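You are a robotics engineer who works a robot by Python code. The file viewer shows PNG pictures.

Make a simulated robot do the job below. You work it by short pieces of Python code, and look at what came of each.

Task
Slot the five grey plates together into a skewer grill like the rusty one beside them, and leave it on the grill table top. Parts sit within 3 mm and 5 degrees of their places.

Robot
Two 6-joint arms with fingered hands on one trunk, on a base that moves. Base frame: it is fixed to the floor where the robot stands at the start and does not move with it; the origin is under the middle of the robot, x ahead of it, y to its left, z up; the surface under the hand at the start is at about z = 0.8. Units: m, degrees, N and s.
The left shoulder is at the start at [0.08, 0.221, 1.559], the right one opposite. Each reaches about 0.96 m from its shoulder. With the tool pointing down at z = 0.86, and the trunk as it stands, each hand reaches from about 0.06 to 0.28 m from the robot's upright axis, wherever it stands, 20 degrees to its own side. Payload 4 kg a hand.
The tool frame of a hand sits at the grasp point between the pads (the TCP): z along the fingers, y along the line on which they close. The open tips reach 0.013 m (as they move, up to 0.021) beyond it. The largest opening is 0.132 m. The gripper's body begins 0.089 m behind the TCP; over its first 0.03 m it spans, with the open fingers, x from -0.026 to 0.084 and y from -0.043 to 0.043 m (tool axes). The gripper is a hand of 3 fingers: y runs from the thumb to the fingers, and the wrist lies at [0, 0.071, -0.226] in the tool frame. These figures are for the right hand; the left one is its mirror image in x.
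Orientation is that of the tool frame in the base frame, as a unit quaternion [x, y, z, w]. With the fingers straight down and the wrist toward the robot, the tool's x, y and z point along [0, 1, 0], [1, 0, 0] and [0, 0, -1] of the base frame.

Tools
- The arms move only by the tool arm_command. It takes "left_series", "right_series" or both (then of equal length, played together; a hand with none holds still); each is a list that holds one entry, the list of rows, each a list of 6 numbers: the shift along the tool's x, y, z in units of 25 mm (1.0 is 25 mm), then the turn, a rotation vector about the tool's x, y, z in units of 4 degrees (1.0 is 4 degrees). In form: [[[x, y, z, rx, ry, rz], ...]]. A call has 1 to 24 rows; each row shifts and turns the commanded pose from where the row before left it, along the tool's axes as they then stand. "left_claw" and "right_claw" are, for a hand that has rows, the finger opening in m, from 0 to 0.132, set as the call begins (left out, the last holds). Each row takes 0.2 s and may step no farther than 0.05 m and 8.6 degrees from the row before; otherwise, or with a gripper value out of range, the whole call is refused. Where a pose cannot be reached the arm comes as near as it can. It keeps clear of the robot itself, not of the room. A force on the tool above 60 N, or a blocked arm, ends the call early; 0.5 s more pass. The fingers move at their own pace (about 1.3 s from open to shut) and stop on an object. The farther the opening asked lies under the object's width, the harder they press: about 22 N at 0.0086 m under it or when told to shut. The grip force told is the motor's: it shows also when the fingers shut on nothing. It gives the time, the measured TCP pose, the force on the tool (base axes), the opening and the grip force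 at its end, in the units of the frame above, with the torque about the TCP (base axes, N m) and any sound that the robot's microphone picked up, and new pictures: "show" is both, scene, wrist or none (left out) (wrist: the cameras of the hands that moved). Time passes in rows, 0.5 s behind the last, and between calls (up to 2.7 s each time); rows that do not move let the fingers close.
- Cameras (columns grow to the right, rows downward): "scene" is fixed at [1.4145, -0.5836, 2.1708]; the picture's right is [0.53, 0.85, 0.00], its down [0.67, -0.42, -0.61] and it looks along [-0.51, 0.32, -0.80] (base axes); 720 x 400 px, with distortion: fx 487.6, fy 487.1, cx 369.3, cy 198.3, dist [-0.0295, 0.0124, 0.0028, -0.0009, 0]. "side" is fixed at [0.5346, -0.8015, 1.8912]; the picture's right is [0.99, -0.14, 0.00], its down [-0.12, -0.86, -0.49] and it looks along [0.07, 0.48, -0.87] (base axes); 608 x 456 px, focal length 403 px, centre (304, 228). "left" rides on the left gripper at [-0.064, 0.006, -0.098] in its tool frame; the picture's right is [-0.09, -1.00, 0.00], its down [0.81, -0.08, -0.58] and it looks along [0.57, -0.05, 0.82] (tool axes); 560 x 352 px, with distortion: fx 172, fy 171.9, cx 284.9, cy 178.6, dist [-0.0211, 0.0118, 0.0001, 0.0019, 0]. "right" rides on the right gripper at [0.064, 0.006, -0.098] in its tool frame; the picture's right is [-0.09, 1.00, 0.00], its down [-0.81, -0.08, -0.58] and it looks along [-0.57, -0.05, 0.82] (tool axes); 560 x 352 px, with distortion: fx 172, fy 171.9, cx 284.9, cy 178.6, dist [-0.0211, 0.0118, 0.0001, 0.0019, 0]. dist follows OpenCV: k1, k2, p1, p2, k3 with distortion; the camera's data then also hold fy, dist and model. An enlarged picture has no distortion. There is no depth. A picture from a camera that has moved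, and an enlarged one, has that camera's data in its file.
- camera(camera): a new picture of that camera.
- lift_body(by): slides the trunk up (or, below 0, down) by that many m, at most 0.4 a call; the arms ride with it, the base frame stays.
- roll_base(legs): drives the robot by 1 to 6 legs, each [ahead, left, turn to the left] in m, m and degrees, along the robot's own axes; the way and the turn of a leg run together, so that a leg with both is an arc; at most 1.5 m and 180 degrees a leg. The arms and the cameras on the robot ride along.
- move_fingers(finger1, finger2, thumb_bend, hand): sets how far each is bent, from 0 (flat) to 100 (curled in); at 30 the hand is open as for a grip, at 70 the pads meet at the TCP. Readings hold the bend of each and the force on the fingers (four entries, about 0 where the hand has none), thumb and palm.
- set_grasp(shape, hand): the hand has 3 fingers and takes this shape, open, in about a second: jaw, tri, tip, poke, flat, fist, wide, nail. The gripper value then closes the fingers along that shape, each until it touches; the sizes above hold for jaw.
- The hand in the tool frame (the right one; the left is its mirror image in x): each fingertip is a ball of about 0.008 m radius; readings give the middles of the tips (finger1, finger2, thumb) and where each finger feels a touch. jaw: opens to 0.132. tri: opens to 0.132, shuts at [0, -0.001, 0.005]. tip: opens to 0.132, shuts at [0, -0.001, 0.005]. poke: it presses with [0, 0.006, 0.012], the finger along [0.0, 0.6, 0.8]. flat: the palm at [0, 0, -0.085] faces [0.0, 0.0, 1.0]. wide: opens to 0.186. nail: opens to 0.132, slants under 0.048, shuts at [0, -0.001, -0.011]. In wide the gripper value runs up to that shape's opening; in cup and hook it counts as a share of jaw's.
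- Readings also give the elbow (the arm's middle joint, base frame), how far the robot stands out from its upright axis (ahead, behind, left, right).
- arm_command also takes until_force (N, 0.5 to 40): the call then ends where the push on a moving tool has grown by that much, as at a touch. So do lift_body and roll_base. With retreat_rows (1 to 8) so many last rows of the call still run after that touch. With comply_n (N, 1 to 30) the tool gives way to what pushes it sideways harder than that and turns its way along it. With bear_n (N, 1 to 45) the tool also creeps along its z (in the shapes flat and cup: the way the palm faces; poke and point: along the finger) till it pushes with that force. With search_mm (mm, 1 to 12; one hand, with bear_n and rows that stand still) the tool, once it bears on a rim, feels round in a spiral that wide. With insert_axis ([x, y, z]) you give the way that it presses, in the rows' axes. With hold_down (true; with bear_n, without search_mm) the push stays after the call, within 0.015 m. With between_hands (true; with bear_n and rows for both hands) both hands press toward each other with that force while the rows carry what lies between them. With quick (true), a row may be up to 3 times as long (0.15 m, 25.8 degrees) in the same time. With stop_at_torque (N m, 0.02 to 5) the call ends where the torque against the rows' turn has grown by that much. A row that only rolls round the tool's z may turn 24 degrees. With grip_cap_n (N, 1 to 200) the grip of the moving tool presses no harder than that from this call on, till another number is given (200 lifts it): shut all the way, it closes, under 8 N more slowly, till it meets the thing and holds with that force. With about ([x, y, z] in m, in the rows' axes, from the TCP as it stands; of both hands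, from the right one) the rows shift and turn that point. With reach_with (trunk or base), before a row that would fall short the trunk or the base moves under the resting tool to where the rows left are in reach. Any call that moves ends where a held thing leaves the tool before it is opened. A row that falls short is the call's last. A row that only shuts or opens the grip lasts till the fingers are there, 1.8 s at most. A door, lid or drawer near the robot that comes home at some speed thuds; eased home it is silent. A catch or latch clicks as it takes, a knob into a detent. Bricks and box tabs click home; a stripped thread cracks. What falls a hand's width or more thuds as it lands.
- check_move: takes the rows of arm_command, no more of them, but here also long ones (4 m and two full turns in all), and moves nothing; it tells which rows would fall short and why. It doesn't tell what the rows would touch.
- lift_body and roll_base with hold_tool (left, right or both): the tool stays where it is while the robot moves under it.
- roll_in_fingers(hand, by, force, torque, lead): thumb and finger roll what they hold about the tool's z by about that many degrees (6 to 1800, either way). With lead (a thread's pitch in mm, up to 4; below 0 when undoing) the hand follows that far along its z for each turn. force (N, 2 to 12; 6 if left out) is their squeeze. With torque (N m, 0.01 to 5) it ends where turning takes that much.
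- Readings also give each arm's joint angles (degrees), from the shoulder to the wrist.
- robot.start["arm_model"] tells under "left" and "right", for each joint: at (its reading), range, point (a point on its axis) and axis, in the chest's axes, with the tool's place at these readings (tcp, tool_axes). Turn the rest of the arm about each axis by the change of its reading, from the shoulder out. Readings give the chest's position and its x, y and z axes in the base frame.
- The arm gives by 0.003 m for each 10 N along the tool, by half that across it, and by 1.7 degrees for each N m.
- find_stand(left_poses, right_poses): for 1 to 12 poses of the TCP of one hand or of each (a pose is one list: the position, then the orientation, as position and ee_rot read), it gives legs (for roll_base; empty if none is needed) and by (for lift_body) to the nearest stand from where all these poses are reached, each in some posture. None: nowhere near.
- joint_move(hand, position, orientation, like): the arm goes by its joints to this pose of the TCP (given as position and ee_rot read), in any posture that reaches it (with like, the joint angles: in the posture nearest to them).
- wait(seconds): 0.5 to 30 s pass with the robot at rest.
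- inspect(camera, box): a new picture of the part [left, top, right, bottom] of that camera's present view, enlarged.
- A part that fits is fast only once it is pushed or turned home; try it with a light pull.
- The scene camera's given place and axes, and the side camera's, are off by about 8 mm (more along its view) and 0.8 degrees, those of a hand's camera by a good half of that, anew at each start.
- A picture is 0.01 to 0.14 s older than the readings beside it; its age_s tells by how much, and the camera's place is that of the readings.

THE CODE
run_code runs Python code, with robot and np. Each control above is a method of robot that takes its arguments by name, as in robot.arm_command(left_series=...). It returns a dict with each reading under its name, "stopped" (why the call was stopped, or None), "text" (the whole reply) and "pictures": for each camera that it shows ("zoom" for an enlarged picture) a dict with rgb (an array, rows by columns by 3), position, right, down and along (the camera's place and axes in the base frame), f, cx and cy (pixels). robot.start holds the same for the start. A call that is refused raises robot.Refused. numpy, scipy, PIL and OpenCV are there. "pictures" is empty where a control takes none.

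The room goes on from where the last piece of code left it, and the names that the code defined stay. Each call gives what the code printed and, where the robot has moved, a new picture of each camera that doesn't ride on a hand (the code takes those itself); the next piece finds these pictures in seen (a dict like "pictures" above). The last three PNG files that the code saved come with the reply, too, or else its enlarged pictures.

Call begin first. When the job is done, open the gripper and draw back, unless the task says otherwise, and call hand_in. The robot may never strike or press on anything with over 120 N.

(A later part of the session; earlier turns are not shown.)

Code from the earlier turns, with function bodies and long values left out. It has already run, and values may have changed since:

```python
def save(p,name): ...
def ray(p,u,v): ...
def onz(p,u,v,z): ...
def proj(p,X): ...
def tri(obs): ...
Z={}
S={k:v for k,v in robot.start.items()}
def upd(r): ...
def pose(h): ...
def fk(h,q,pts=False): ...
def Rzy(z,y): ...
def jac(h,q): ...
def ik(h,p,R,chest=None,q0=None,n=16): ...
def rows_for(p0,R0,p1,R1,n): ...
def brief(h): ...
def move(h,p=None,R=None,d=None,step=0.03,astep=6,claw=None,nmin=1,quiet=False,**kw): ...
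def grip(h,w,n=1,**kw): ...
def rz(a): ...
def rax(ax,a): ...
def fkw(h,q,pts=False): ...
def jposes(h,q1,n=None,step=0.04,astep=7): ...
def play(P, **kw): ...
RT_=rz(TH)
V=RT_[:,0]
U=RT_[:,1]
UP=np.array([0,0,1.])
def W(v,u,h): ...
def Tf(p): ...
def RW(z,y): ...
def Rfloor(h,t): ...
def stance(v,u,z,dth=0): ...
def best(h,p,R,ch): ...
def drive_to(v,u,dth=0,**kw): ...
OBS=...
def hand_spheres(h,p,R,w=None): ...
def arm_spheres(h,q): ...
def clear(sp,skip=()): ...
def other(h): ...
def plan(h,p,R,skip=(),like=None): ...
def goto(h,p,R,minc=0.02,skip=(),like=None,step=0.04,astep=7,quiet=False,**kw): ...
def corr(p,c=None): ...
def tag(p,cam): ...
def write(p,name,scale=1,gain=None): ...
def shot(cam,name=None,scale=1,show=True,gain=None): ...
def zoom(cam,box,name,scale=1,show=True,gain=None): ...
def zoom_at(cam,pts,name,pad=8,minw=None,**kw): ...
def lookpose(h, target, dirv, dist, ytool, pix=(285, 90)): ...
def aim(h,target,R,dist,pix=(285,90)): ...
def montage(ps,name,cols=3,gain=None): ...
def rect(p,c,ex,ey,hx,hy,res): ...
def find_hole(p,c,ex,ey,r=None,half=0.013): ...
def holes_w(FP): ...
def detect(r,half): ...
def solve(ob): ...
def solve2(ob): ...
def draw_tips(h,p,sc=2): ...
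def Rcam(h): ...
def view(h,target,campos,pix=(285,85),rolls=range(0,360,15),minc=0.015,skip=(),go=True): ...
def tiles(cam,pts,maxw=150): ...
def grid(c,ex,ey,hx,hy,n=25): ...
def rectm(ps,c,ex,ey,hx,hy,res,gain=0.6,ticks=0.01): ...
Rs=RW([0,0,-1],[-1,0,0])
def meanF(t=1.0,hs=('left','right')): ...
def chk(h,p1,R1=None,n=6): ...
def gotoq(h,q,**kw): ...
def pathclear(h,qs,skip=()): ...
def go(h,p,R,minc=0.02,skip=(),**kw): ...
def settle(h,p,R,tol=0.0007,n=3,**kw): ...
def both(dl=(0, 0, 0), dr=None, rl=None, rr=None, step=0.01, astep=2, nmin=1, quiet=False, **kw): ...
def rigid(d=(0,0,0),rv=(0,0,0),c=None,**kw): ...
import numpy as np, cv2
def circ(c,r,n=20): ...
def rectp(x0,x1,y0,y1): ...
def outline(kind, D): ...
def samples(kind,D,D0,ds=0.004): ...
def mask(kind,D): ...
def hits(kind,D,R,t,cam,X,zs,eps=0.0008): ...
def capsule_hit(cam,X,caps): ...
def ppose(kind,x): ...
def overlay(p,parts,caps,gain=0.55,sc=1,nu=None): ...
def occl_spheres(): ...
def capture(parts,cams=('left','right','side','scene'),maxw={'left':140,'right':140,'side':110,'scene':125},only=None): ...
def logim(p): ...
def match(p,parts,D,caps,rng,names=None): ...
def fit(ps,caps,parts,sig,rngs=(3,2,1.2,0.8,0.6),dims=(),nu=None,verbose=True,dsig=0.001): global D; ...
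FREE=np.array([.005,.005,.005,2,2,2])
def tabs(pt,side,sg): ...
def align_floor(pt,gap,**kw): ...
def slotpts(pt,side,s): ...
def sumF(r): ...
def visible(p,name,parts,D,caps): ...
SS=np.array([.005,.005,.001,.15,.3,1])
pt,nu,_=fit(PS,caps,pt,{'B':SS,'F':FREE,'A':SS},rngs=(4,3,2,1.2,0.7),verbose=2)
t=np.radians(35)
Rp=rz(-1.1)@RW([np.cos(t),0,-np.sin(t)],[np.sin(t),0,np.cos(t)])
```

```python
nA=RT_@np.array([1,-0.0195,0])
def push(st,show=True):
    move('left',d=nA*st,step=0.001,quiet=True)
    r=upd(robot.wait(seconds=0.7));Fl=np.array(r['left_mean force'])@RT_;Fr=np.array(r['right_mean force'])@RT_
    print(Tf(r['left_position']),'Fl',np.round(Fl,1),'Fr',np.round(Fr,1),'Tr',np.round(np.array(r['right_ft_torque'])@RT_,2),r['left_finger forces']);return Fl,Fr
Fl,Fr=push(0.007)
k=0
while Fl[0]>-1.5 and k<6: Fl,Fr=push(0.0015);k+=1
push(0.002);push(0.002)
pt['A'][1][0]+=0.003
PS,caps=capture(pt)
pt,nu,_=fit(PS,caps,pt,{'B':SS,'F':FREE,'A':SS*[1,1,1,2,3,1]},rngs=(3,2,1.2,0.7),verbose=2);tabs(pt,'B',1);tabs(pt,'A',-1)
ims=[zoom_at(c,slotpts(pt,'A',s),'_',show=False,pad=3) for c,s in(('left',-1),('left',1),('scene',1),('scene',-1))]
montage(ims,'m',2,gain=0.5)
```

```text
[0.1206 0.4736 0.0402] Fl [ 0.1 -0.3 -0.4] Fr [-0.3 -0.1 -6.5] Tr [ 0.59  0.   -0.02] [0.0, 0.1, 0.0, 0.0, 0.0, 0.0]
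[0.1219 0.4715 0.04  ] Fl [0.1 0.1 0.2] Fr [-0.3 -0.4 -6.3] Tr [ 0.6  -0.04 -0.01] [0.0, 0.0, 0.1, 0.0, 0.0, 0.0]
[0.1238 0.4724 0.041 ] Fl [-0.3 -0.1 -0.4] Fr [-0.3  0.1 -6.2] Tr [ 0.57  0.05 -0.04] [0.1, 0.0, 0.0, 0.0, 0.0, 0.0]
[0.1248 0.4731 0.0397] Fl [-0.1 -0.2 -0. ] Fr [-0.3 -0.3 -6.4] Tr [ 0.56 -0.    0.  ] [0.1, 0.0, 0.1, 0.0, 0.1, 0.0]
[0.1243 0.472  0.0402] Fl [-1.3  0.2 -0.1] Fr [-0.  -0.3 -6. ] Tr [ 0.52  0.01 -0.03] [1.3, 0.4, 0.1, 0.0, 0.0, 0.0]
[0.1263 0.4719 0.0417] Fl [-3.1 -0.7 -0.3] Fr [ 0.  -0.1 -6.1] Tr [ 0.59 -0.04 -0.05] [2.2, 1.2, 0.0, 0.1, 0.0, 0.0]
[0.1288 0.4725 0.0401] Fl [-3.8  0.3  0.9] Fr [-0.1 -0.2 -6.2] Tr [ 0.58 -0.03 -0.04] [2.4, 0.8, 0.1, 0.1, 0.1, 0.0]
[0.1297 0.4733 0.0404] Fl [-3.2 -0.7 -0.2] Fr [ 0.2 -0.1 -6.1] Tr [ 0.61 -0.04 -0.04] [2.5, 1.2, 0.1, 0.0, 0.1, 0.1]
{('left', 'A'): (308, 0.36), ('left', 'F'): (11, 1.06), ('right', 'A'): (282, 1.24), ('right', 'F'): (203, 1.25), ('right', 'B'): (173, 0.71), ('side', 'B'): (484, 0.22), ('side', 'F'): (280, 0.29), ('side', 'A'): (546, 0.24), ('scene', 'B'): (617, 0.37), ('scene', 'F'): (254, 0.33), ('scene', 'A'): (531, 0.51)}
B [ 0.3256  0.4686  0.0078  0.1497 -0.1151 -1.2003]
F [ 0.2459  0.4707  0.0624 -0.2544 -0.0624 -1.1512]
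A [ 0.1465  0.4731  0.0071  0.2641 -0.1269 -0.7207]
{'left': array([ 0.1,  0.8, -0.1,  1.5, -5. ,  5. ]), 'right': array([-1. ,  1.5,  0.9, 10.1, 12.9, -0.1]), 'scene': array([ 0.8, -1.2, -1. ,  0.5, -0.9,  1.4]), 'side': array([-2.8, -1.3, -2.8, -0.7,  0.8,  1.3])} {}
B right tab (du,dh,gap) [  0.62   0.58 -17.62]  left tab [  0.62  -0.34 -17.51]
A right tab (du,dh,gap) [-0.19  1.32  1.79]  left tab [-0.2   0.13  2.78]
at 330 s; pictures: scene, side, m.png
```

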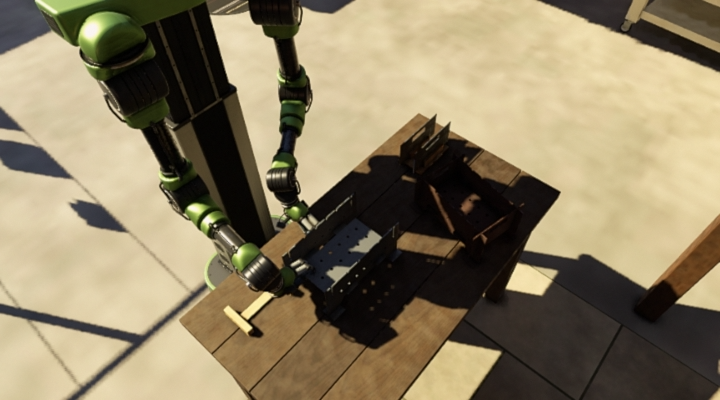

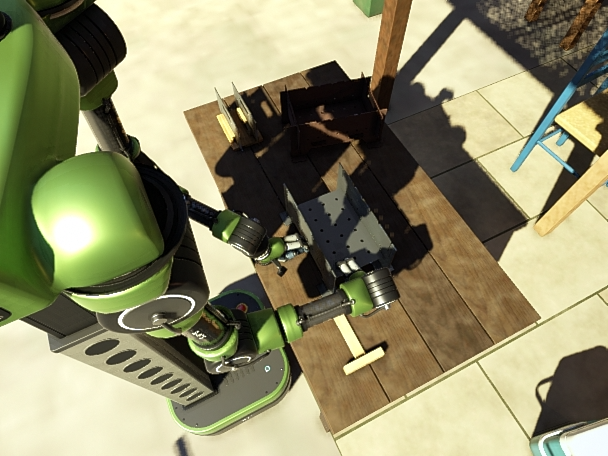

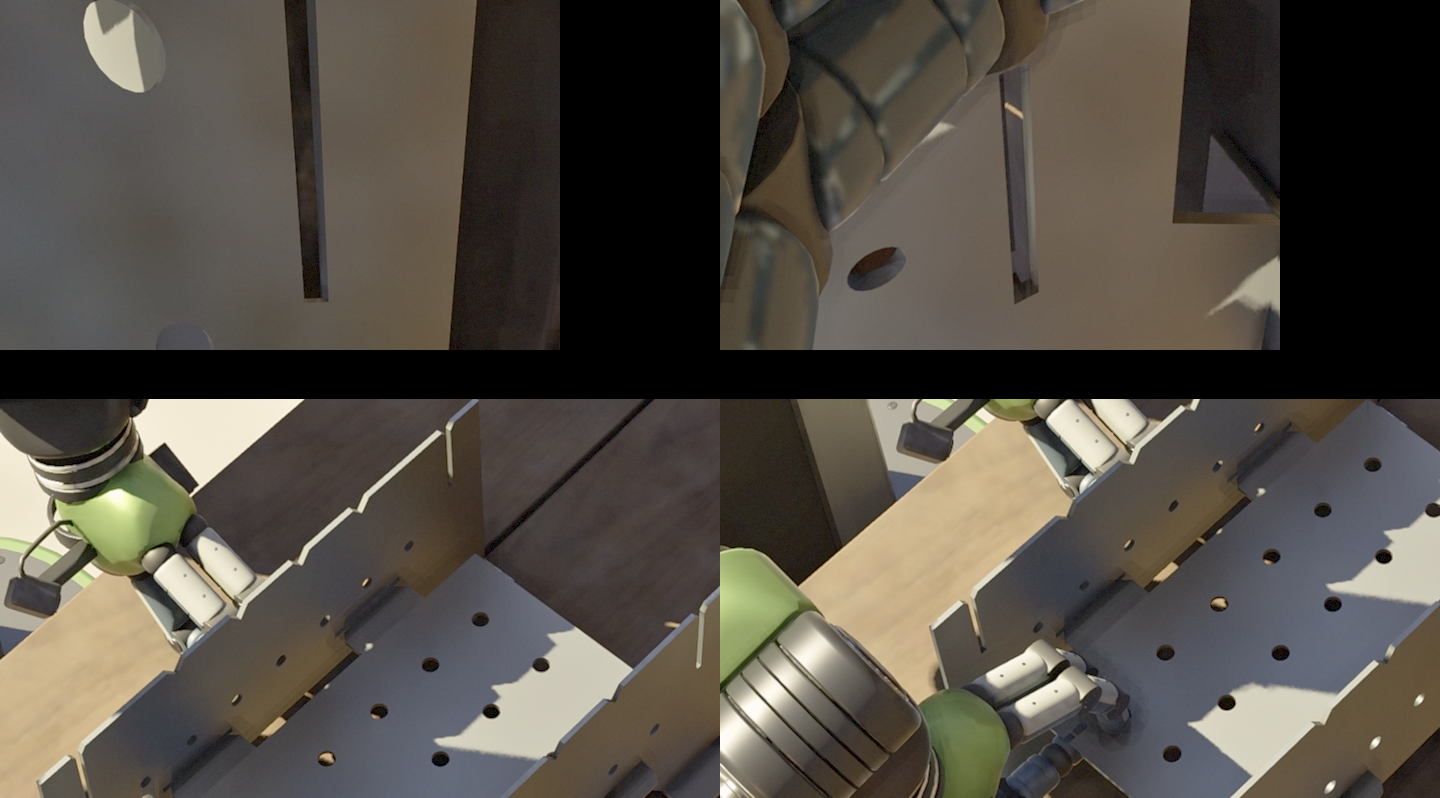

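```python
move('left',d=-nA*0.003,quiet=True,nmin=2);move('left',d=0.012*U,quiet=True,step=0.004)
push(0.003)
for i in range(7):
    Fl,Fr=push(0.0015)
    if Fl[0]<-7 or Fr[0]>3: break
pt['A'][1][0]+=0.0015*(i+1);pt['B']=('side',np.array([0.3269,0.4684,0.0072,0.1642,-0.1464,-1.1688]));pt['F']=('floor',np.array([0.2471,0.4701,0.0617,-0.1758,-0.0825,-1.1278]))
PS,caps=capture(pt,cams=('left','side','scene'))
pt,nu,_=fit(PS,caps,pt,{'B':SS,'F':FREE,'A':SS*[1,1,1,2,3,1]},rngs=(4,3,2,1.2,0.7),verbose=2);tabs(pt,'B',1);tabs(pt,'A',-1)
ims=[zoom_at(c,slotpts(pt,'A',s),'_',show=False,pad=3) for c,s in(('left',-1),('left',1),('scene',1),('side',-1))]
montage(ims,'m',2,gain=0.5)
```

```text
[0.1298 0.4848 0.0411] Fl [-0.8 -0.5  0.3] Fr [ 0.1 -0.2 -6. ] Tr [ 0.55 -0.05 -0.01] [0.2, 0.8, 0.0, 0.0, 0.0, 0.1]
[0.1296 0.4854 0.0395] Fl [-3.6 -0.4  0.7] Fr [ 0.4 -0.  -6.2] Tr [ 0.58 -0.03 -0.05] [0.8, 1.5, 0.0, 0.1, 0.0, 0.0]
[0.132  0.485  0.0403] Fl [-2.8  0.5  0.2] Fr [ 0.2 -0.1 -5.9] Tr [ 0.58 -0.01 -0.07] [1.5, 1.4, 0.1, 0.0, 0.0, 0.0]
[0.1334 0.4856 0.0399] Fl [-3.9 -0.2  0.7] Fr [ 0.5 -0.3 -5.5] Tr [ 0.59  0.   -0.05] [1.8, 1.9, 0.0, 0.1, 0.0, 0.0]
[0.137  0.4858 0.0401] Fl [-3.2  0.1 -0.1] Fr [ 0.3 -0.3 -5.8] Tr [ 0.56 -0.05  0.  ] [2.2, 0.6, 0.1, 0.0, 0.0, 0.0]
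[0.1377 0.4854 0.0405] Fl [-3.9 -0.   0.9] Fr [ 0.2  0.1 -6.6] Tr [ 0.59 -0.03 -0.03] [2.6, 0.8, 0.1, 0.1, 0.1, 0.1]
[0.1379 0.4853 0.0408] Fl [-3.3  0.7 -0.9] Fr [ 0.3 -0.4 -6.5] Tr [ 0.53 -0.03  0.01] [2.9, 0.5, 0.1, 0.1, 0.0, 0.1]
[0.1414 0.4854 0.0413] Fl [-3.7  0.6 -0.4] Fr [ 0.5 -0.2 -6.8] Tr [ 0.53 -0.02 -0.02] [2.6, 0.0, 0.1, 0.0, 0.1, 0.0]
{('left', 'F'): (80, 0.45), ('left', 'A'): (172, 0.4), ('side', 'B'): (491, 0.26), ('side', 'F'): (263, 0.17), ('side', 'A'): (476, 0.25), ('scene', 'B'): (626, 0.41), ('scene', 'F'): (224, 0.44), ('scene', 'A'): (444, 0.61)}
B [ 0.3273  0.4684  0.0074  0.3084 -0.1392 -1.1634]
F [ 0.2476  0.4701  0.0614 -0.1454 -0.1319 -1.1342]
A [ 0.1588  0.4724  0.0069  0.2755 -0.0858 -2.0626]
{'left': array([ 0.4,  0. ,  0.2, -0.8, -6.7, -1.4]), 'scene': array([ 0.9, -0.3, -1.2,  0. , -0.5, -0.1]), 'side': array([ 0.5, -0.8, -1.1, -0.3, -0.3,  1.1])} {}
B right tab (du,dh,gap) [  0.44   0.26 -17.76]  left tab [  0.44  -0.77 -17.69]
A right tab (du,dh,gap) [-0.38  0.33 -7.2 ]  left tab [-0.4  -0.63 -9.33]
at 344 s; pictures: scene, side, m.png
```

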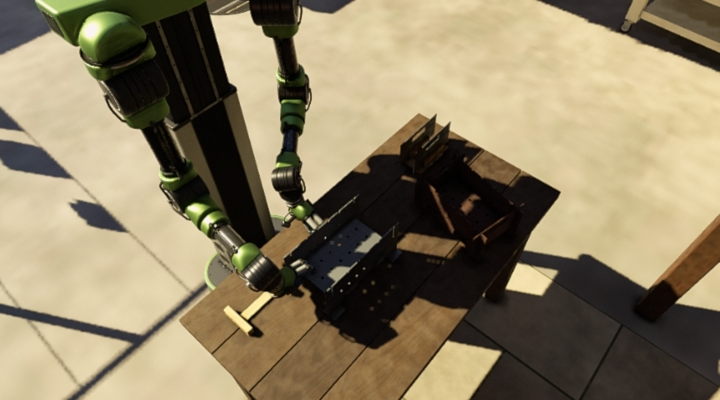

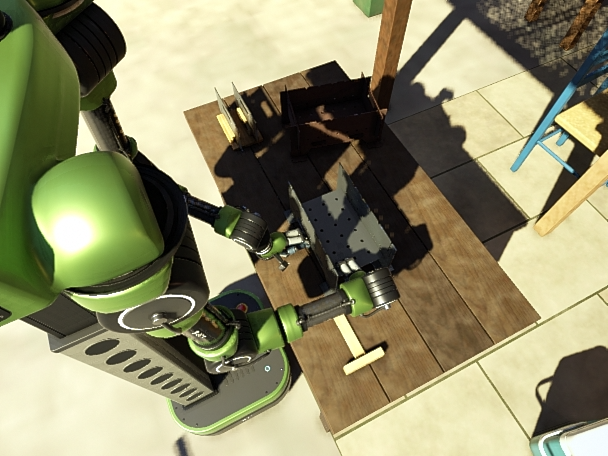

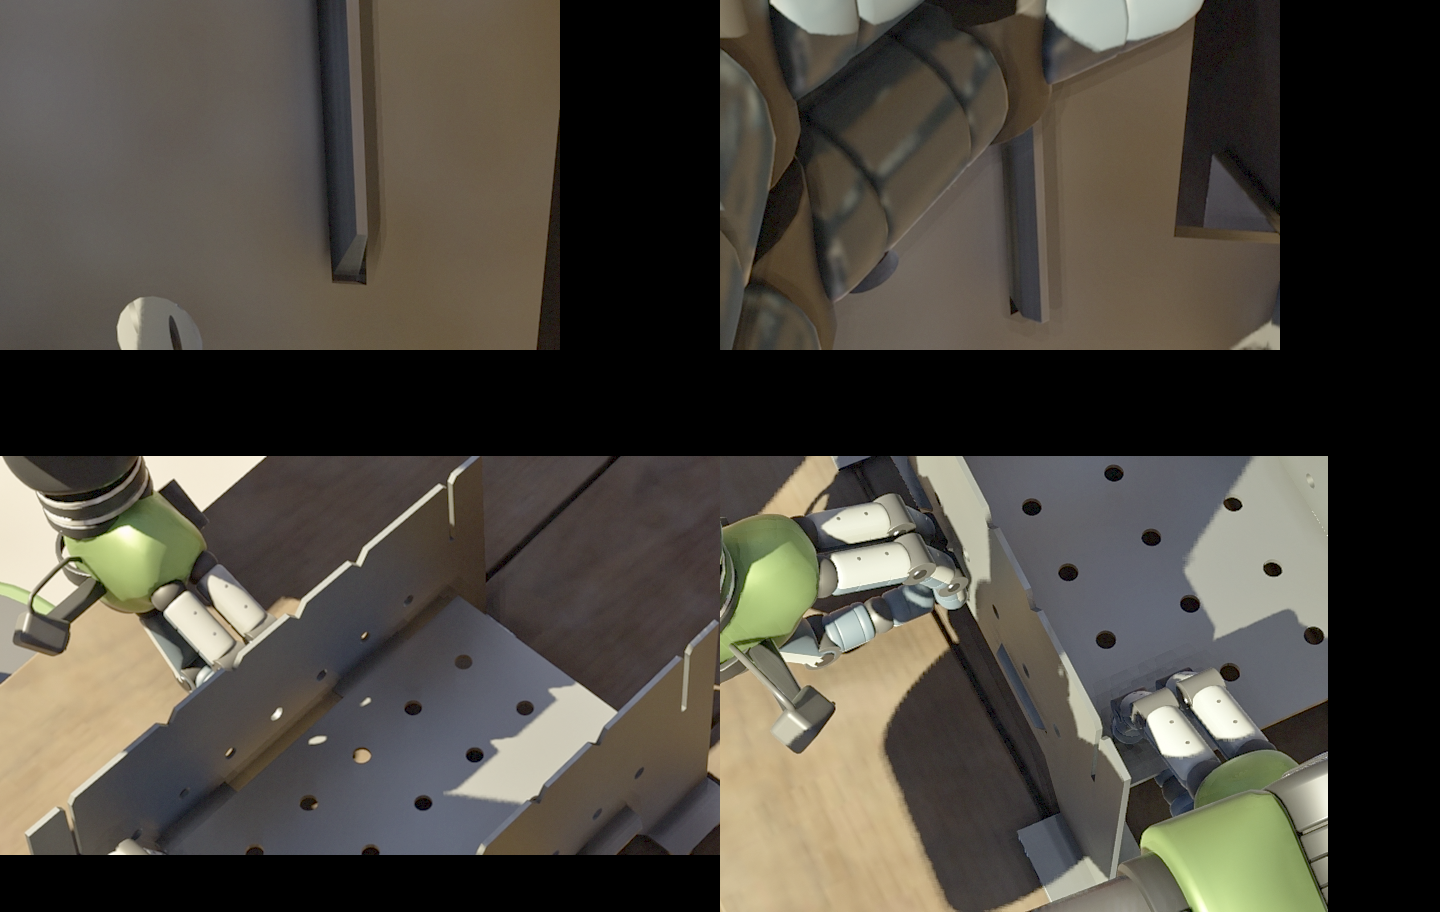

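```python
move('left',d=-nA*0.003,quiet=True,nmin=2);move('left',d=-0.014*U,quiet=True,step=0.004)
push(0.004);push(0.003);push(0.002)
for i in range(8):
    Fl,Fr=push(0.001)
    if Fl[0]<-6.5 or Fr[0]>3: break
pt['A'][1][0]=pt['F'][1][0]-0.080;pt['A'][1][5]=-1.3
PS,caps=capture(pt,cams=('left','side','scene'))
pt,nu,_=fit(PS,caps,pt,{'B':SS,'F':FREE,'A':SS*[1,1,1,2,3,1]},rngs=(3,2,1.2,0.7),verbose=2);tabs(pt,'B',1);tabs(pt,'A',-1)
ims=[zoom_at(c,slotpts(pt,'A',s),'_',show=False,pad=3) for c,s in(('left',-1),('right',-1),('scene',1),('side',-1))]
montage(ims,'m',2,gain=0.5)
```

```text
[0.1412 0.4715 0.0405] Fl [-2.6 -0.   0.4] Fr [ 0.7  0.1 -6.8] Tr [ 0.55 -0.05 -0.01] [1.9, 1.2, 0.0, 0.0, 0.1, 0.1]
[0.1422 0.4713 0.0392] Fl [-4.6 -0.5 -0.3] Fr [ 0.7  0.3 -6.8] Tr [ 0.54 -0.03  0.02] [2.8, 1.7, 0.0, 0.0, 0.0, 0.0]
[0.1471 0.4713 0.0416] Fl [-4.6 -0.5  0.9] Fr [ 0.7  0.5 -6.8] Tr [ 0.55 -0.03  0.  ] [2.2, 2.2, 0.0, 0.1, 0.1, 0.0]
[0.1467 0.4711 0.0396] Fl [-5.3  0.5  0.1] Fr [ 1.2  0.1 -6.9] Tr [ 0.57  0.01 -0.02] [2.4, 2.7, 0.0, 0.1, 0.0, 0.1]
[0.1476 0.471  0.0403] Fl [-5.7  0.5  0.1] Fr [ 1.4  0.  -7. ] Tr [ 0.55  0.   -0.01] [4.0, 2.1, 0.1, 0.0, 0.0, 0.0]
[0.147 0.471 0.04 ] Fl [-7.1  0.5  1.6] Fr [ 1.2 -0.4 -7.2] Tr [ 0.6  -0.02 -0.01] [3.0, 4.1, 0.0, 0.0, 0.0, 0.0]
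{('left', 'F'): (58, 0.75), ('left', 'A'): (217, 0.38), ('side', 'B'): (464, 0.26), ('side', 'F'): (257, 0.23), ('side', 'A'): (446, 0.27), ('scene', 'B'): (618, 0.38), ('scene', 'F'): (183, 0.25), ('scene', 'A'): (468, 0.56)}
B [ 0.3273  0.4688  0.0073  0.34   -0.1556 -1.1186]
F [ 0.2476  0.4704  0.0615 -0.1628 -0.3101 -1.115 ]
A [ 0.1662  0.4722  0.0066  0.2449 -0.1033 -0.3038]
{'left': array([ 0.1, -0.1,  0.2,  1.1, -5.3,  3.8]), 'scene': array([ 0.8, -0.5, -0.5,  0. , -0.4, -0.6]), 'side': array([ 0.1, -0.5, -1.5, -0. , -0.2,  0.5])} {}
B right tab (du,dh,gap) [  0.36   0.74 -17.66]  left tab [  0.35  -0.41 -17.65]
A right tab (du,dh,gap) [  0.2    0.36 -16.61]  left tab [  0.18  -0.57 -14.76]
at 357 s; pictures: scene, side, m.png
```

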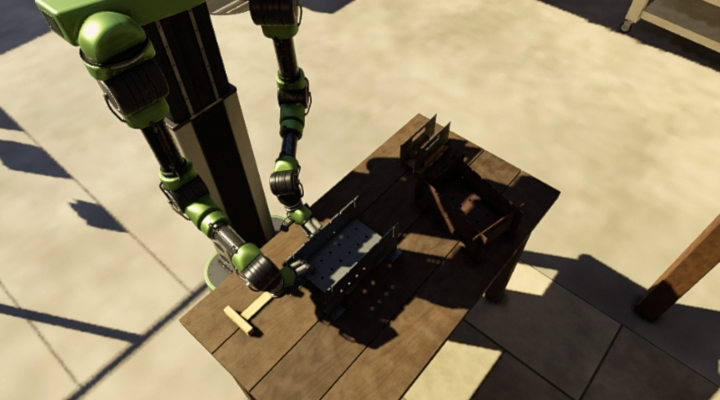

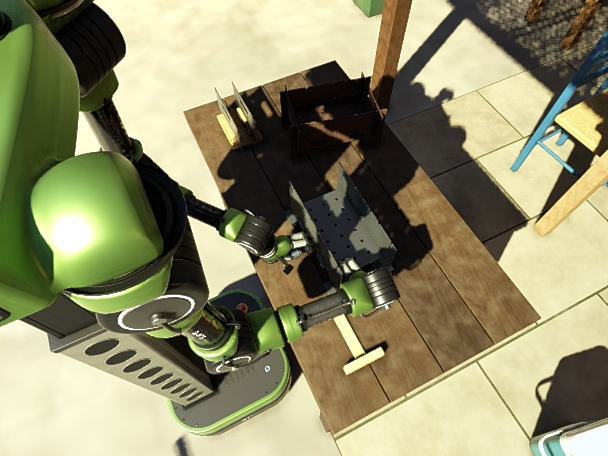

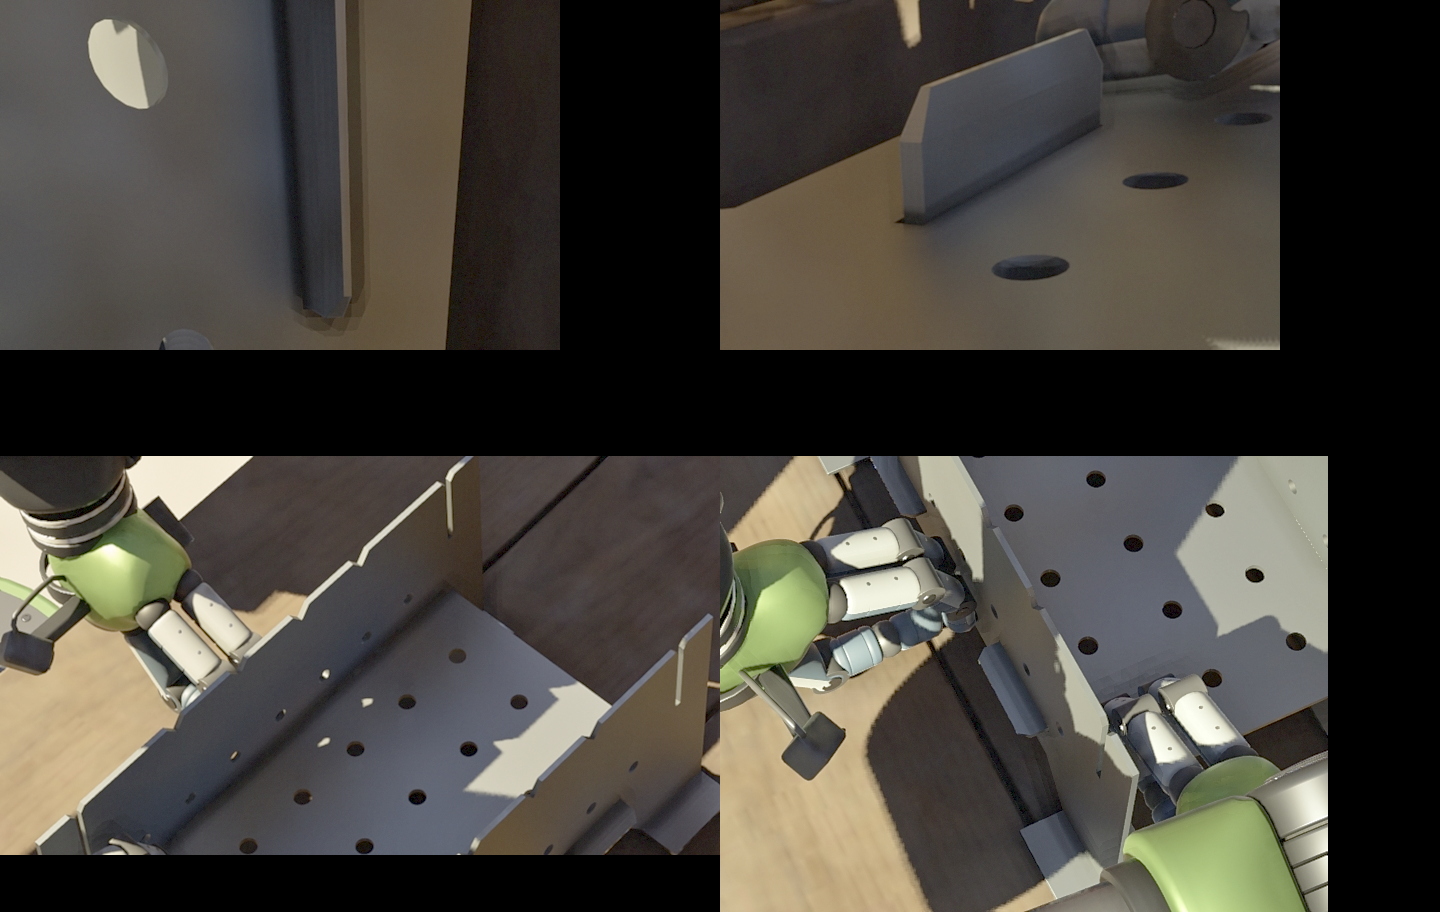

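```python
move('left',d=-nA*0.004,quiet=True,nmin=2)
grip('right',0.008,n=3);grip('right',0.023,n=3);meanF(hs=['right'])
move('right',d=-0.025*U+0.003*UP,step=0.004,until_force=3,quiet=True)
move('right',d=-0.03*U+0.04*UP,step=0.008,until_force=3)
move('left',d=-nA*0.025+0.012*UP,quiet=True,step=0.008)
move('left',d=0.118*U,quiet=True,step=0.015,until_force=3)
move('left',d=nA*0.018,quiet=True,step=0.004,until_force=2)
for i in range(12):
    Fl,Fr=push(0.0015 if i<6 else 0.001)
    if Fl[0]<-5.0: break
pt['A'][1][0]=pt['F'][1][0]-0.080;pt['A'][1][5]=-1.1
PS,caps=capture(pt,cams=('left','right','side','scene'))
pt,nu,_=fit(PS,caps,pt,{'B':SS,'F':FREE,'A':SS*[1,1,1,2,3,1]},rngs=(3,2,1.2,0.7),verbose=2);tabs(pt,'B',1);tabs(pt,'A',-1)
montage([shot('right','_',show=False),shot('left','_',show=False)],'m',2,gain=0.5)
```

```text
right p [ 0.6934 -0.3593  0.8605] z [-0.2359  0.782  -0.577 ] y [-0.163   0.5535  0.8167] F [-0.2, 0.7, -3.6] T [0.03, 0.0, 0.05] w 0.0094 gf 0.0 q [5.1, -2.0, 0.0, 91.8, 14.8, -90.8, -93.4]
  bend [69.0, 69.0, 67.0] ff [0.0, 0.1, 0.0, 0.0, 3.5, 0.0] tips [[0.0121, 0.0099, 0.0036], [-0.0118, 0.0093, 0.004], [-0.0003, -0.0145, 0.0044]] None
right p [ 0.6936 -0.3615  0.8627] z [-0.237   0.7821 -0.5764] y [-0.1648  0.5523  0.8172] F [0.4, -0.5, 0.3] T [-0.04, 0.01, 0.02] w 0.0244 gf 0.0 q [5.2, -2.0, 0.0, 91.9, 14.8, -90.9, -93.4]
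  bend [63.0, 63.0, 62.0] ff [0.0, 0.1, 0.0, 0.0, 0.0, 0.0] tips [[0.0116, 0.019, 0.0044], [-0.0127, 0.0185, 0.0047], [-0.0009, -0.0214, 0.0043]] None
right meanF(vuh) [-0.16  0.19  0.03] T [-0.01 -0.02  0.03] p [0.1995 0.3546 0.0646] w 0.0244 gf 0.0 ff [0.0, 0.1, 0.0, 0.0, 0.0, 0.0] bend [63.0, 63.0, 62.0]
right p [ 0.7099 -0.4137  0.9023] z [-0.237   0.7821 -0.5764] y [-0.1648  0.5523  0.8172] F [0.2, 0.0, 0.2] T [-0.02, 0.02, -0.01] w 0.0244 gf 0.1 q [13.6, -1.1, 0.0, 97.7, 14.6, -99.6, -99.8]
  err mm [-1.4709 -0.0361 -2.3   ] deg [ 0.0599 -0.0444  0.1154] | 
[0.1401 0.5884 0.0531] Fl [0.6 0.  0. ] Fr [ 0.4 -0.3 -0.2] Tr [-0.01 -0.02  0.  ] [0.1, 0.1, 0.0, 0.0, 0.1, 0.0]
[0.142  0.5892 0.0506] Fl [-0.3 -0.1  0.2] Fr [0.1 0.2 0.2] Tr [ 0.02  0.03 -0.02] [0.1, 0.1, 0.0, 0.1, 0.1, 0.0]
[0.1428 0.5887 0.0519] Fl [ 0.4 -0.  -0. ] Fr [-0.   0.2  0.4] Tr [-0.01 -0.01  0.05] [0.0, 0.0, 0.1, 0.0, 0.1, 0.0]
[0.1449 0.5883 0.0517] Fl [-0.   0.2 -0.1] Fr [-0.   0.1 -0.1] Tr [-0.02 -0.   -0.04] [0.0, 0.0, 0.0, 0.0, 0.0, 0.0]
[0.1465 0.5869 0.0506] Fl [ 0.  -0.   0.2] Fr [ 0.2 -0.1 -0.2] Tr [-0.02 -0.03  0.03] [0.0, 0.1, 0.1, 0.0, 0.0, 0.0]
[0.1481 0.5875 0.052 ] Fl [-0.2  0.1  0.1] Fr [ 0.  -0.4 -0.1] Tr [-0.   -0.04  0.  ] [0.0, 0.1, 0.1, 0.0, 0.0, 0.1]
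[0.149  0.5865 0.0523] Fl [-0.6  0.1  0.1] Fr [-0.  -0.1  0. ] Tr [0.02 0.   0.  ] [0.3, 0.4, 0.1, 0.0, 0.0, 0.0]
[0.148  0.588  0.0527] Fl [-2.1  0.  -0.3] Fr [-0.4 -0.1 -0.1] Tr [-0.01 -0.02 -0.01] [0.9, 1.3, 0.0, 0.0, 0.0, 0.1]
[0.1494 0.5884 0.0528] Fl [-4.5  0.1  0.3] Fr [ 0.2 -0.1 -0.1] Tr [ 0.   -0.02  0.01] [2.4, 2.1, 0.0, 0.0, 0.0, 0.0]
[0.1496 0.5884 0.0524] Fl [-4.3  0.2  0.3] Fr [ 0.  -0.4  0. ] Tr [ 0.01 -0.01  0.01] [1.9, 2.5, 0.0, 0.0, 0.0, 0.1]
[0.1514 0.589  0.0535] Fl [-4.4  0.6 -0.3] Fr [ 0.1  0.2 -0.1] Tr [-0.02  0.03  0.  ] [1.5, 3.3, 0.1, 0.0, 0.0, 0.1]
[0.1517 0.5889 0.0535] Fl [-6.8  0.4  1.5] Fr [0.2 0.1 0.2] Tr [ 0.01  0.01 -0.02] [3.9, 3.0, 0.0, 0.1, 0.0, 0.0]
{('left', 'F'): (32, 1.1), ('left', 'A'): (96, 0.41), ('right', 'F'): (198, 0.54), ('right', 'A'): (477, 0.79), ('right', 'B'): (286, 0.76), ('side', 'B'): (513, 0.29), ('side', 'F'): (274, 0.71), ('side', 'A'): (502, 0.32), ('scene', 'B'): (610, 0.38), ('scene', 'F'): (196, 0.89), ('scene', 'A'): (470, 0.58)}
B [ 0.3278  0.4673  0.007   0.3087 -0.1922 -1.0782]
F [ 0.2479  0.4685  0.0616 -0.3087 -0.1649 -1.1184]
A [ 0.1682  0.4711  0.0061  0.3152 -0.0806 -1.1504]
{'left': array([-1. , -0.8, -0.9,  2. , -5.4,  2.2]), 'right': array([ 0.4, -0.9,  1.2, -0.9,  1.4,  1.3]), 'scene': array([ 0.3,  0.7,  0.2, -0.1, -0.6, -0.7]), 'side': array([ 0.5, -0.1, -1.6, -0.7,  0.3, -0.3])} {}
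B right tab (du,dh,gap) [ -0.06   1.05 -17.49]  left tab [ -0.07  -0.36 -17.58]
A right tab (du,dh,gap) [ -0.69   1.5  -17.43]  left tab [ -0.69   0.07 -17.5 ]
at 392 s; pictures: scene, side, m.png
```

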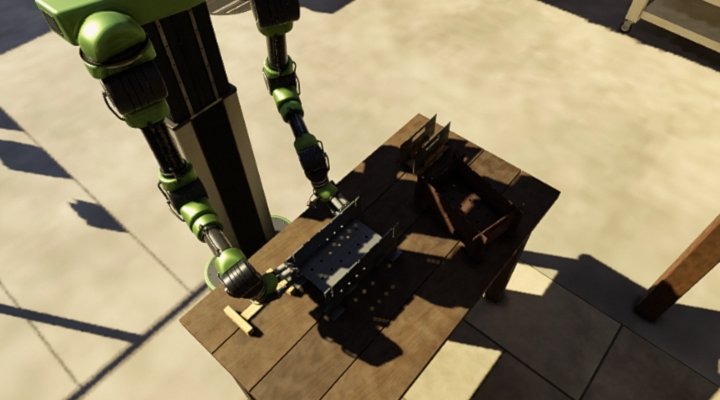

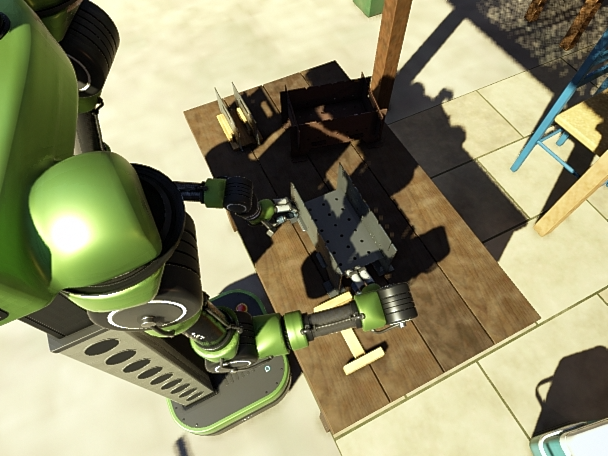

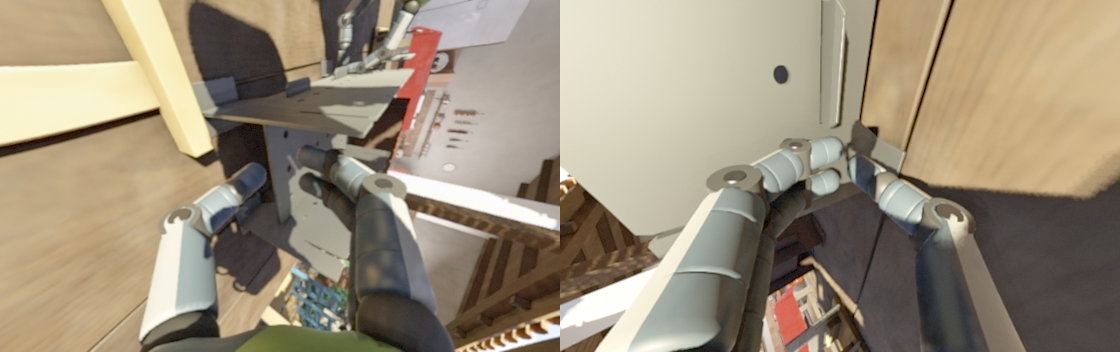

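```python
OBS['A']=([0.168,0.471,0.079],[0.003,0.162,0.076],-1.15);OBS['Afoot']=([0.168,0.471,0.004],[0.025,0.162,0.003],-1.15)
move('left',d=-nA*0.03,quiet=True,step=0.006)
move('left',d=0.13*UP+0.03*U-0.01*V,quiet=True,step=0.02)
move('right',d=-0.04*U+0.04*UP,quiet=True,step=0.015)
gotoq('right',[30,0,0,115,0,-80,-110])
for z in(1.465,1.58):
    c=stance(-0.249,0.461,z,0.8);print(z)
    print(' pick',[best('left',W(v,1.03,h),Rs,c) for v in(0.12,0.185) for h in(0.095,0.22)])
    for y in(1,-1):
        print(' end',y,[best('left',W(0.248,u,h),RW([0,0,-1],[0,y,0]),c)[:1] for u in(0.605,0.333) for h in(0.148,0.265)])
```

```text
right at [0.2697 0.0896 0.2064] q [30.6, -1.0, 0.0, 116.4, 0.7, -80.1, -110.3] clear (0.031, 'A', 0) 0.279 err mm [-2.6  1.1 -1.6] deg [ 0.24 -0.12 -0.14]
1.465
 pick [[[56, 5, 95, 33, -78, 122], [56, 5, 95, -147, 78, -58]], [[56, 10, 111, 33, -95, 134], [56, 10, 111, -147, 95, -46]], [[49, 11, 87, 31, -73, 128], [49, 11, 87, -149, 73, -52]], [[49, 15, 103, 29, -90, 138], [49, 15, 103, -151, 90, -42]]]
 end 1 [[[-2, 8, 101, 41, -103, 103]], [], [[-34, 20, 83, 33, -81, 125]], [[-34, 26, 95, 33, -95, 134]]]
 end -1 [[], [], [], []]
1.58
 pick [[[56, 7, 73, 38, -62, 110], [56, 7, 73, -142, 62, -70]], [[56, 5, 97, 33, -79, 123], [56, 5, 97, -147, 79, -57]], [[49, 14, 64, 36, -56, 115], [49, 14, 64, -144, 56, -65]], [[49, 11, 89, 31, -74, 128], [49, 11, 89, -149, 74, -52]]]
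 end 1 [[[-2, 7, 82, 40, -89, 90]], [[-2, 8, 101, 41, -104, 103]], [[-34, 21, 62, 37, -64, 113]], [[-34, 21, 83, 33, -81, 125]]]
 end -1 [[[-20, 11, 77, -38, -101, -74]], [], [], []]
at 399 s; pictures: scene, side
```

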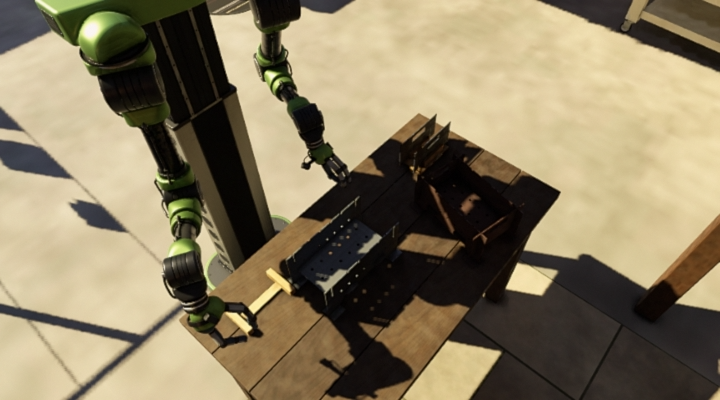

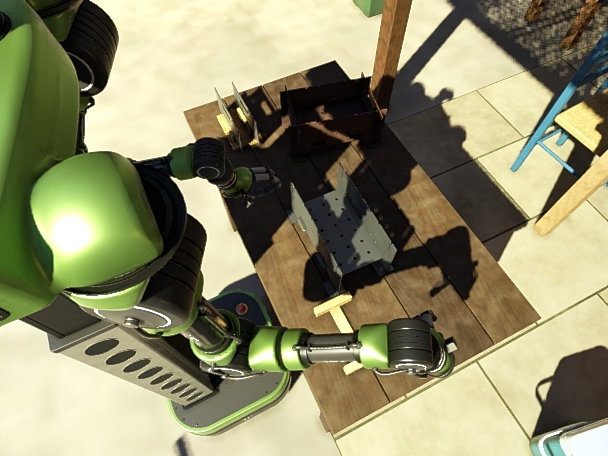

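```python
r=upd(robot.lift_body(by=0.105));print(r['stopped'],S['chest position'])
grip('left',0.06,n=2)
EC=W(0.115,1.035,0.055)
view('left',EC,W(-0.02,0.98,0.16),pix=(285,110))
shot('left',scale=2,gain=0.6)
T4=tiles('left',grid(EC,U,UP,0.125,0.06))
montage([rectm(T4,EC,-U,-UP,0.135,0.07,0.00025,gain=0.55)],'m',1)
```

```text
None [0.2316, -0.398, 1.5689]
left p [ 0.5322 -0.1352  1.0848] z [ 0.7816  0.2389 -0.5763] y [0.5509 0.1691 0.8172] F [-0.5, -0.5, 0.4] T [-0.01, 0.01, 0.0] w 0.0591 gf 0.1 q [-23.6, -35.4, 0.0, 137.1, -5.5, -87.9, 21.7]
  bend [52.0, 52.0, 52.0] ff [0.0, 0.0, 0.0, 0.0, 0.0, 0.0] tips [[-0.0125, 0.0379, 0.0056], [0.0118, 0.0388, 0.0052], [-0.0001, -0.0387, 0.0044]] None
STOPPED stopped in row 18 (left hand): the force on the tool passed its limit at 66 N (the readings are from after the stop); the commanded pose is now the measured one
left at [0.1222 1.0231 0.1398] q [58.3, -10.1, 0.0, 93.8, -8.3, -44.8, -89.0] clear (0.017, 'rack', 2) 0.288 err mm [51.  -1.1 16.3] deg [ 1.29 -4.61 -2.21]
at 408 s; hardest force stop 66 N; pictures: scene, side, left.png, m.png
```

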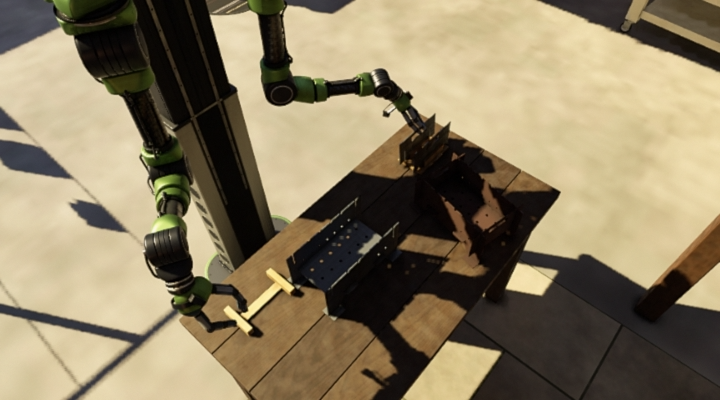

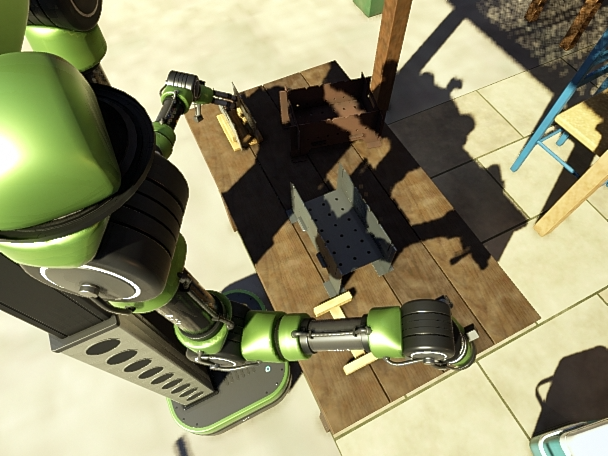

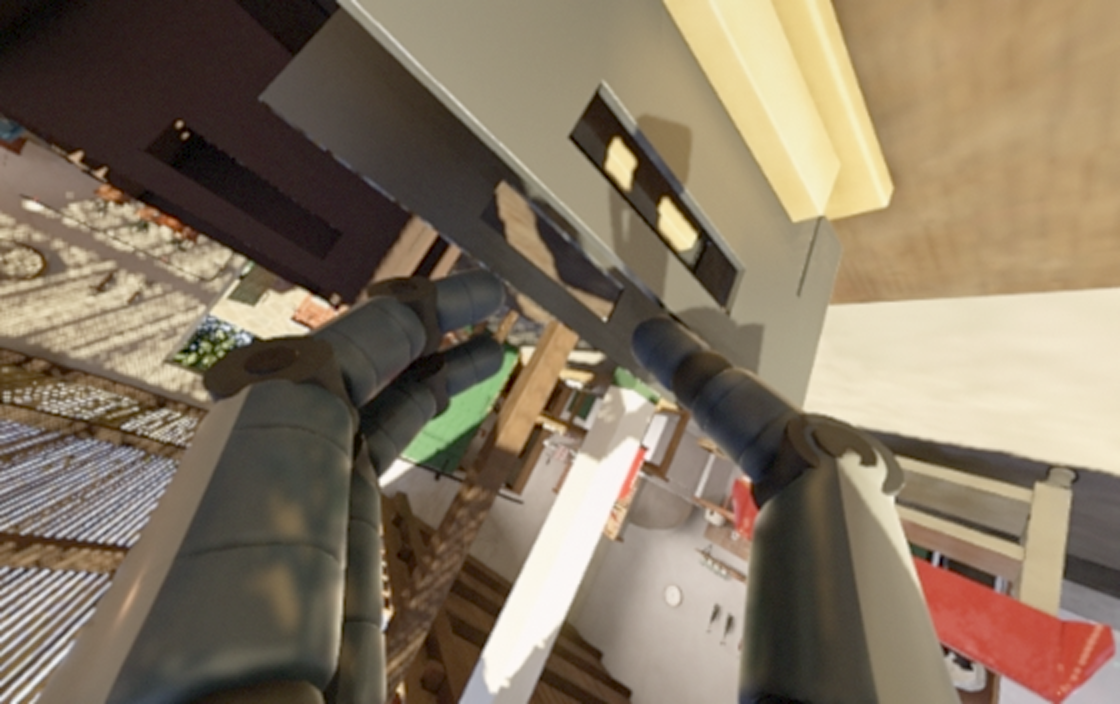

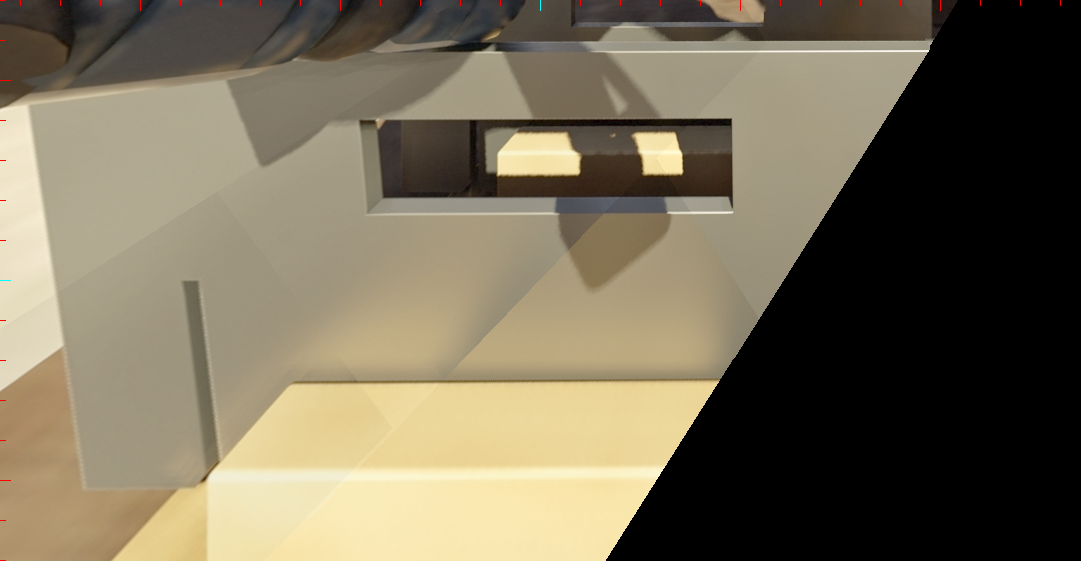

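```python
meanF(hs=['left'])
move('left',d=0.06*UP,step=0.006,until_force=4)
OBS['rack']=([0.15,1.035,0.062],[0.065,0.115,0.062],0)
a=zoom('side',[205,75,305,155],'_',show=False);b=zoom('scene',[385,105,465,180],'_',show=False)
montage([Z['s5'],a,Z['s6'],b],'m',2,gain=0.7)
```

```text
left meanF(vuh) [19.66 -9.21 14.41] T [ 0.11 -0.27 -0.36] p [0.1239 1.0216 0.1414] w 0.0404 gf 0.1 ff [0.0, 0.0, 0.1, 0.0, 29.2, 0.0] bend [58.0, 58.0, 58.0]
STOPPED stopped in row 2 (left hand): the force on the tool changed by as much as was asked; the commanded pose now lies on the row's line, as far along as the tool got
left p [0.4206 0.2543 0.9429] z [ 0.6638  0.3304 -0.671 ] y [ 0.6954 -0.6029  0.3911] F [13.9, -1.5, 5.9] T [0.08, -0.23, -0.31] w 0.047 gf 0.0 q [57.6, -10.1, 0.0, 94.3, -7.9, -44.8, -89.2]
  err mm [  2.9   3.7 -56.5] deg [ 0.3506 -0.5724 -0.6307] | ]] stops so far: 1, the hardest at 66 N stopped in row 2 (left hand): the force on the tool changed by as much as was asked; the commanded pose now lies on the row's line, as far along as the tool got
at 410 s; pictures: scene, side, m.png
```

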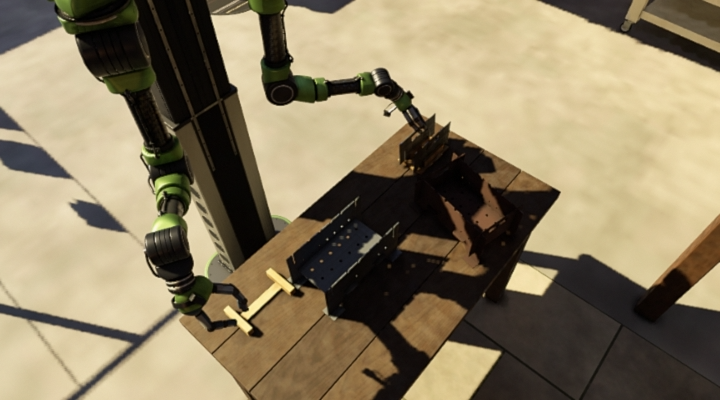

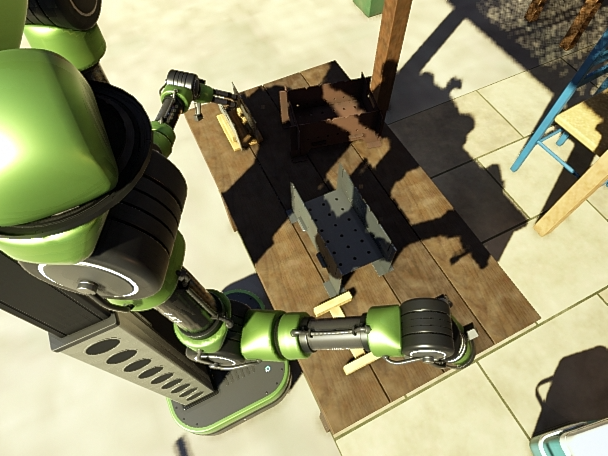

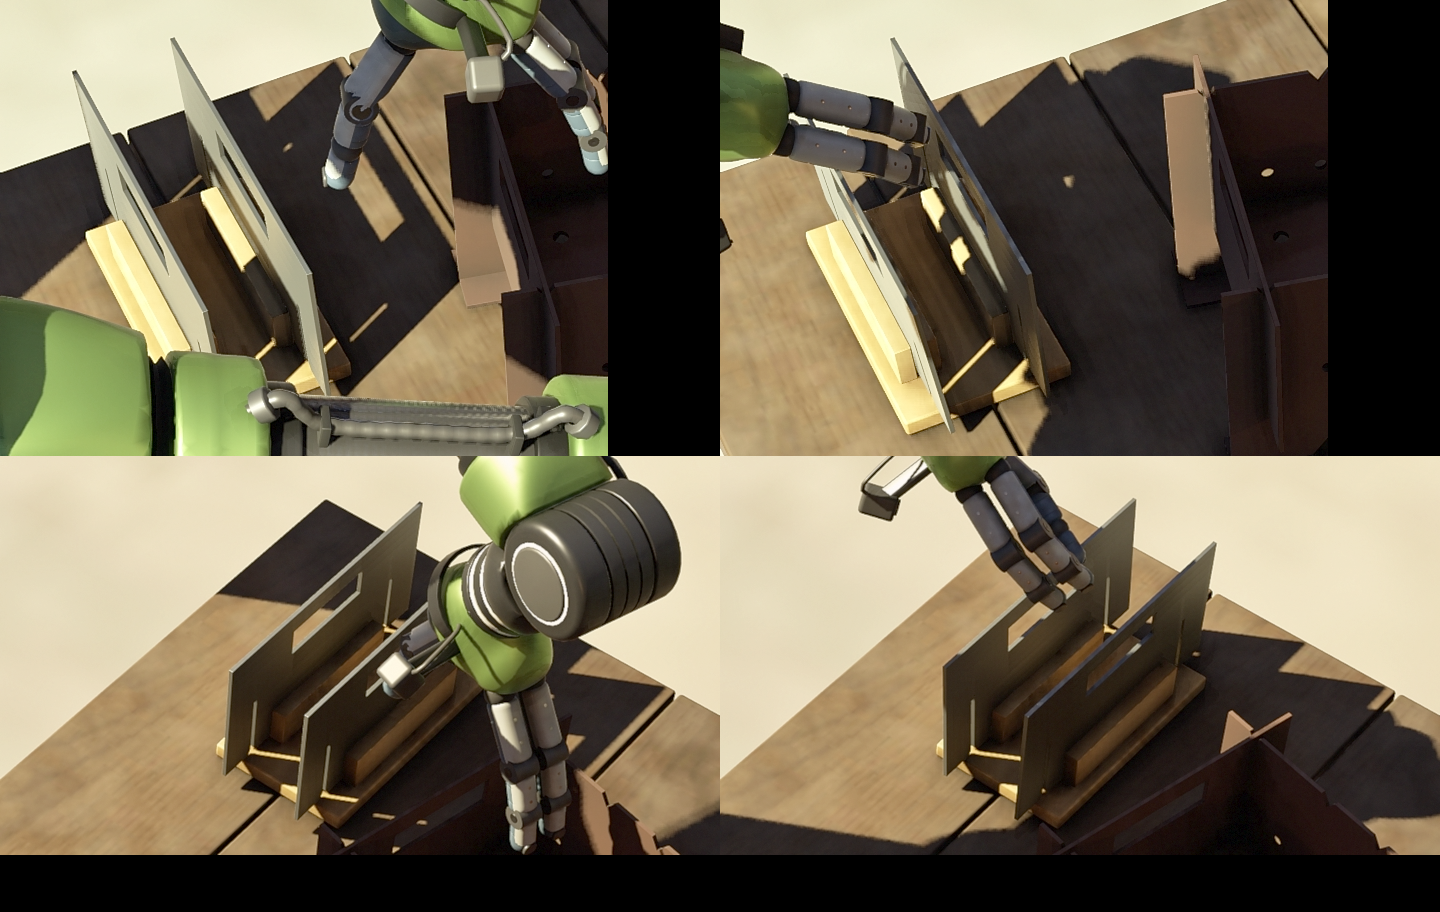

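```python
move('left',d=0.012*V+0.014*UP,step=0.004,quiet=True);meanF(hs=['left'])
move('left',d=0.05*UP,step=0.008,quiet=True,until_force=4);meanF(hs=['left'])
a=zoom('side',[205,75,305,155],'e1',show=False);b=zoom('scene',[385,105,465,180],'e2',show=False)
montage([a,b],'m',2,gain=0.7)
shot('left',scale=2,gain=0.6);
```

```text
left meanF(vuh) [-0.13  0.21  0.18] T [-0.    0.02  0.03] p [0.1338 1.0231 0.1548] w 0.0397 gf 0.1 ff [0.0, 0.0, 0.1, 0.0, 0.0, 0.1] bend [58.0, 58.0, 58.0]
left meanF(vuh) [ 0.17  0.08 -0.31] T [-0.    0.03 -0.01] p [0.1353 1.023  0.205 ] w 0.0397 gf 0.0 ff [0.1, 0.0, 0.0, 0.0, 0.1, 0.0] bend [58.0, 58.0, 58.0]
at 416 s; pictures: scene, side, m.png, left.png
```

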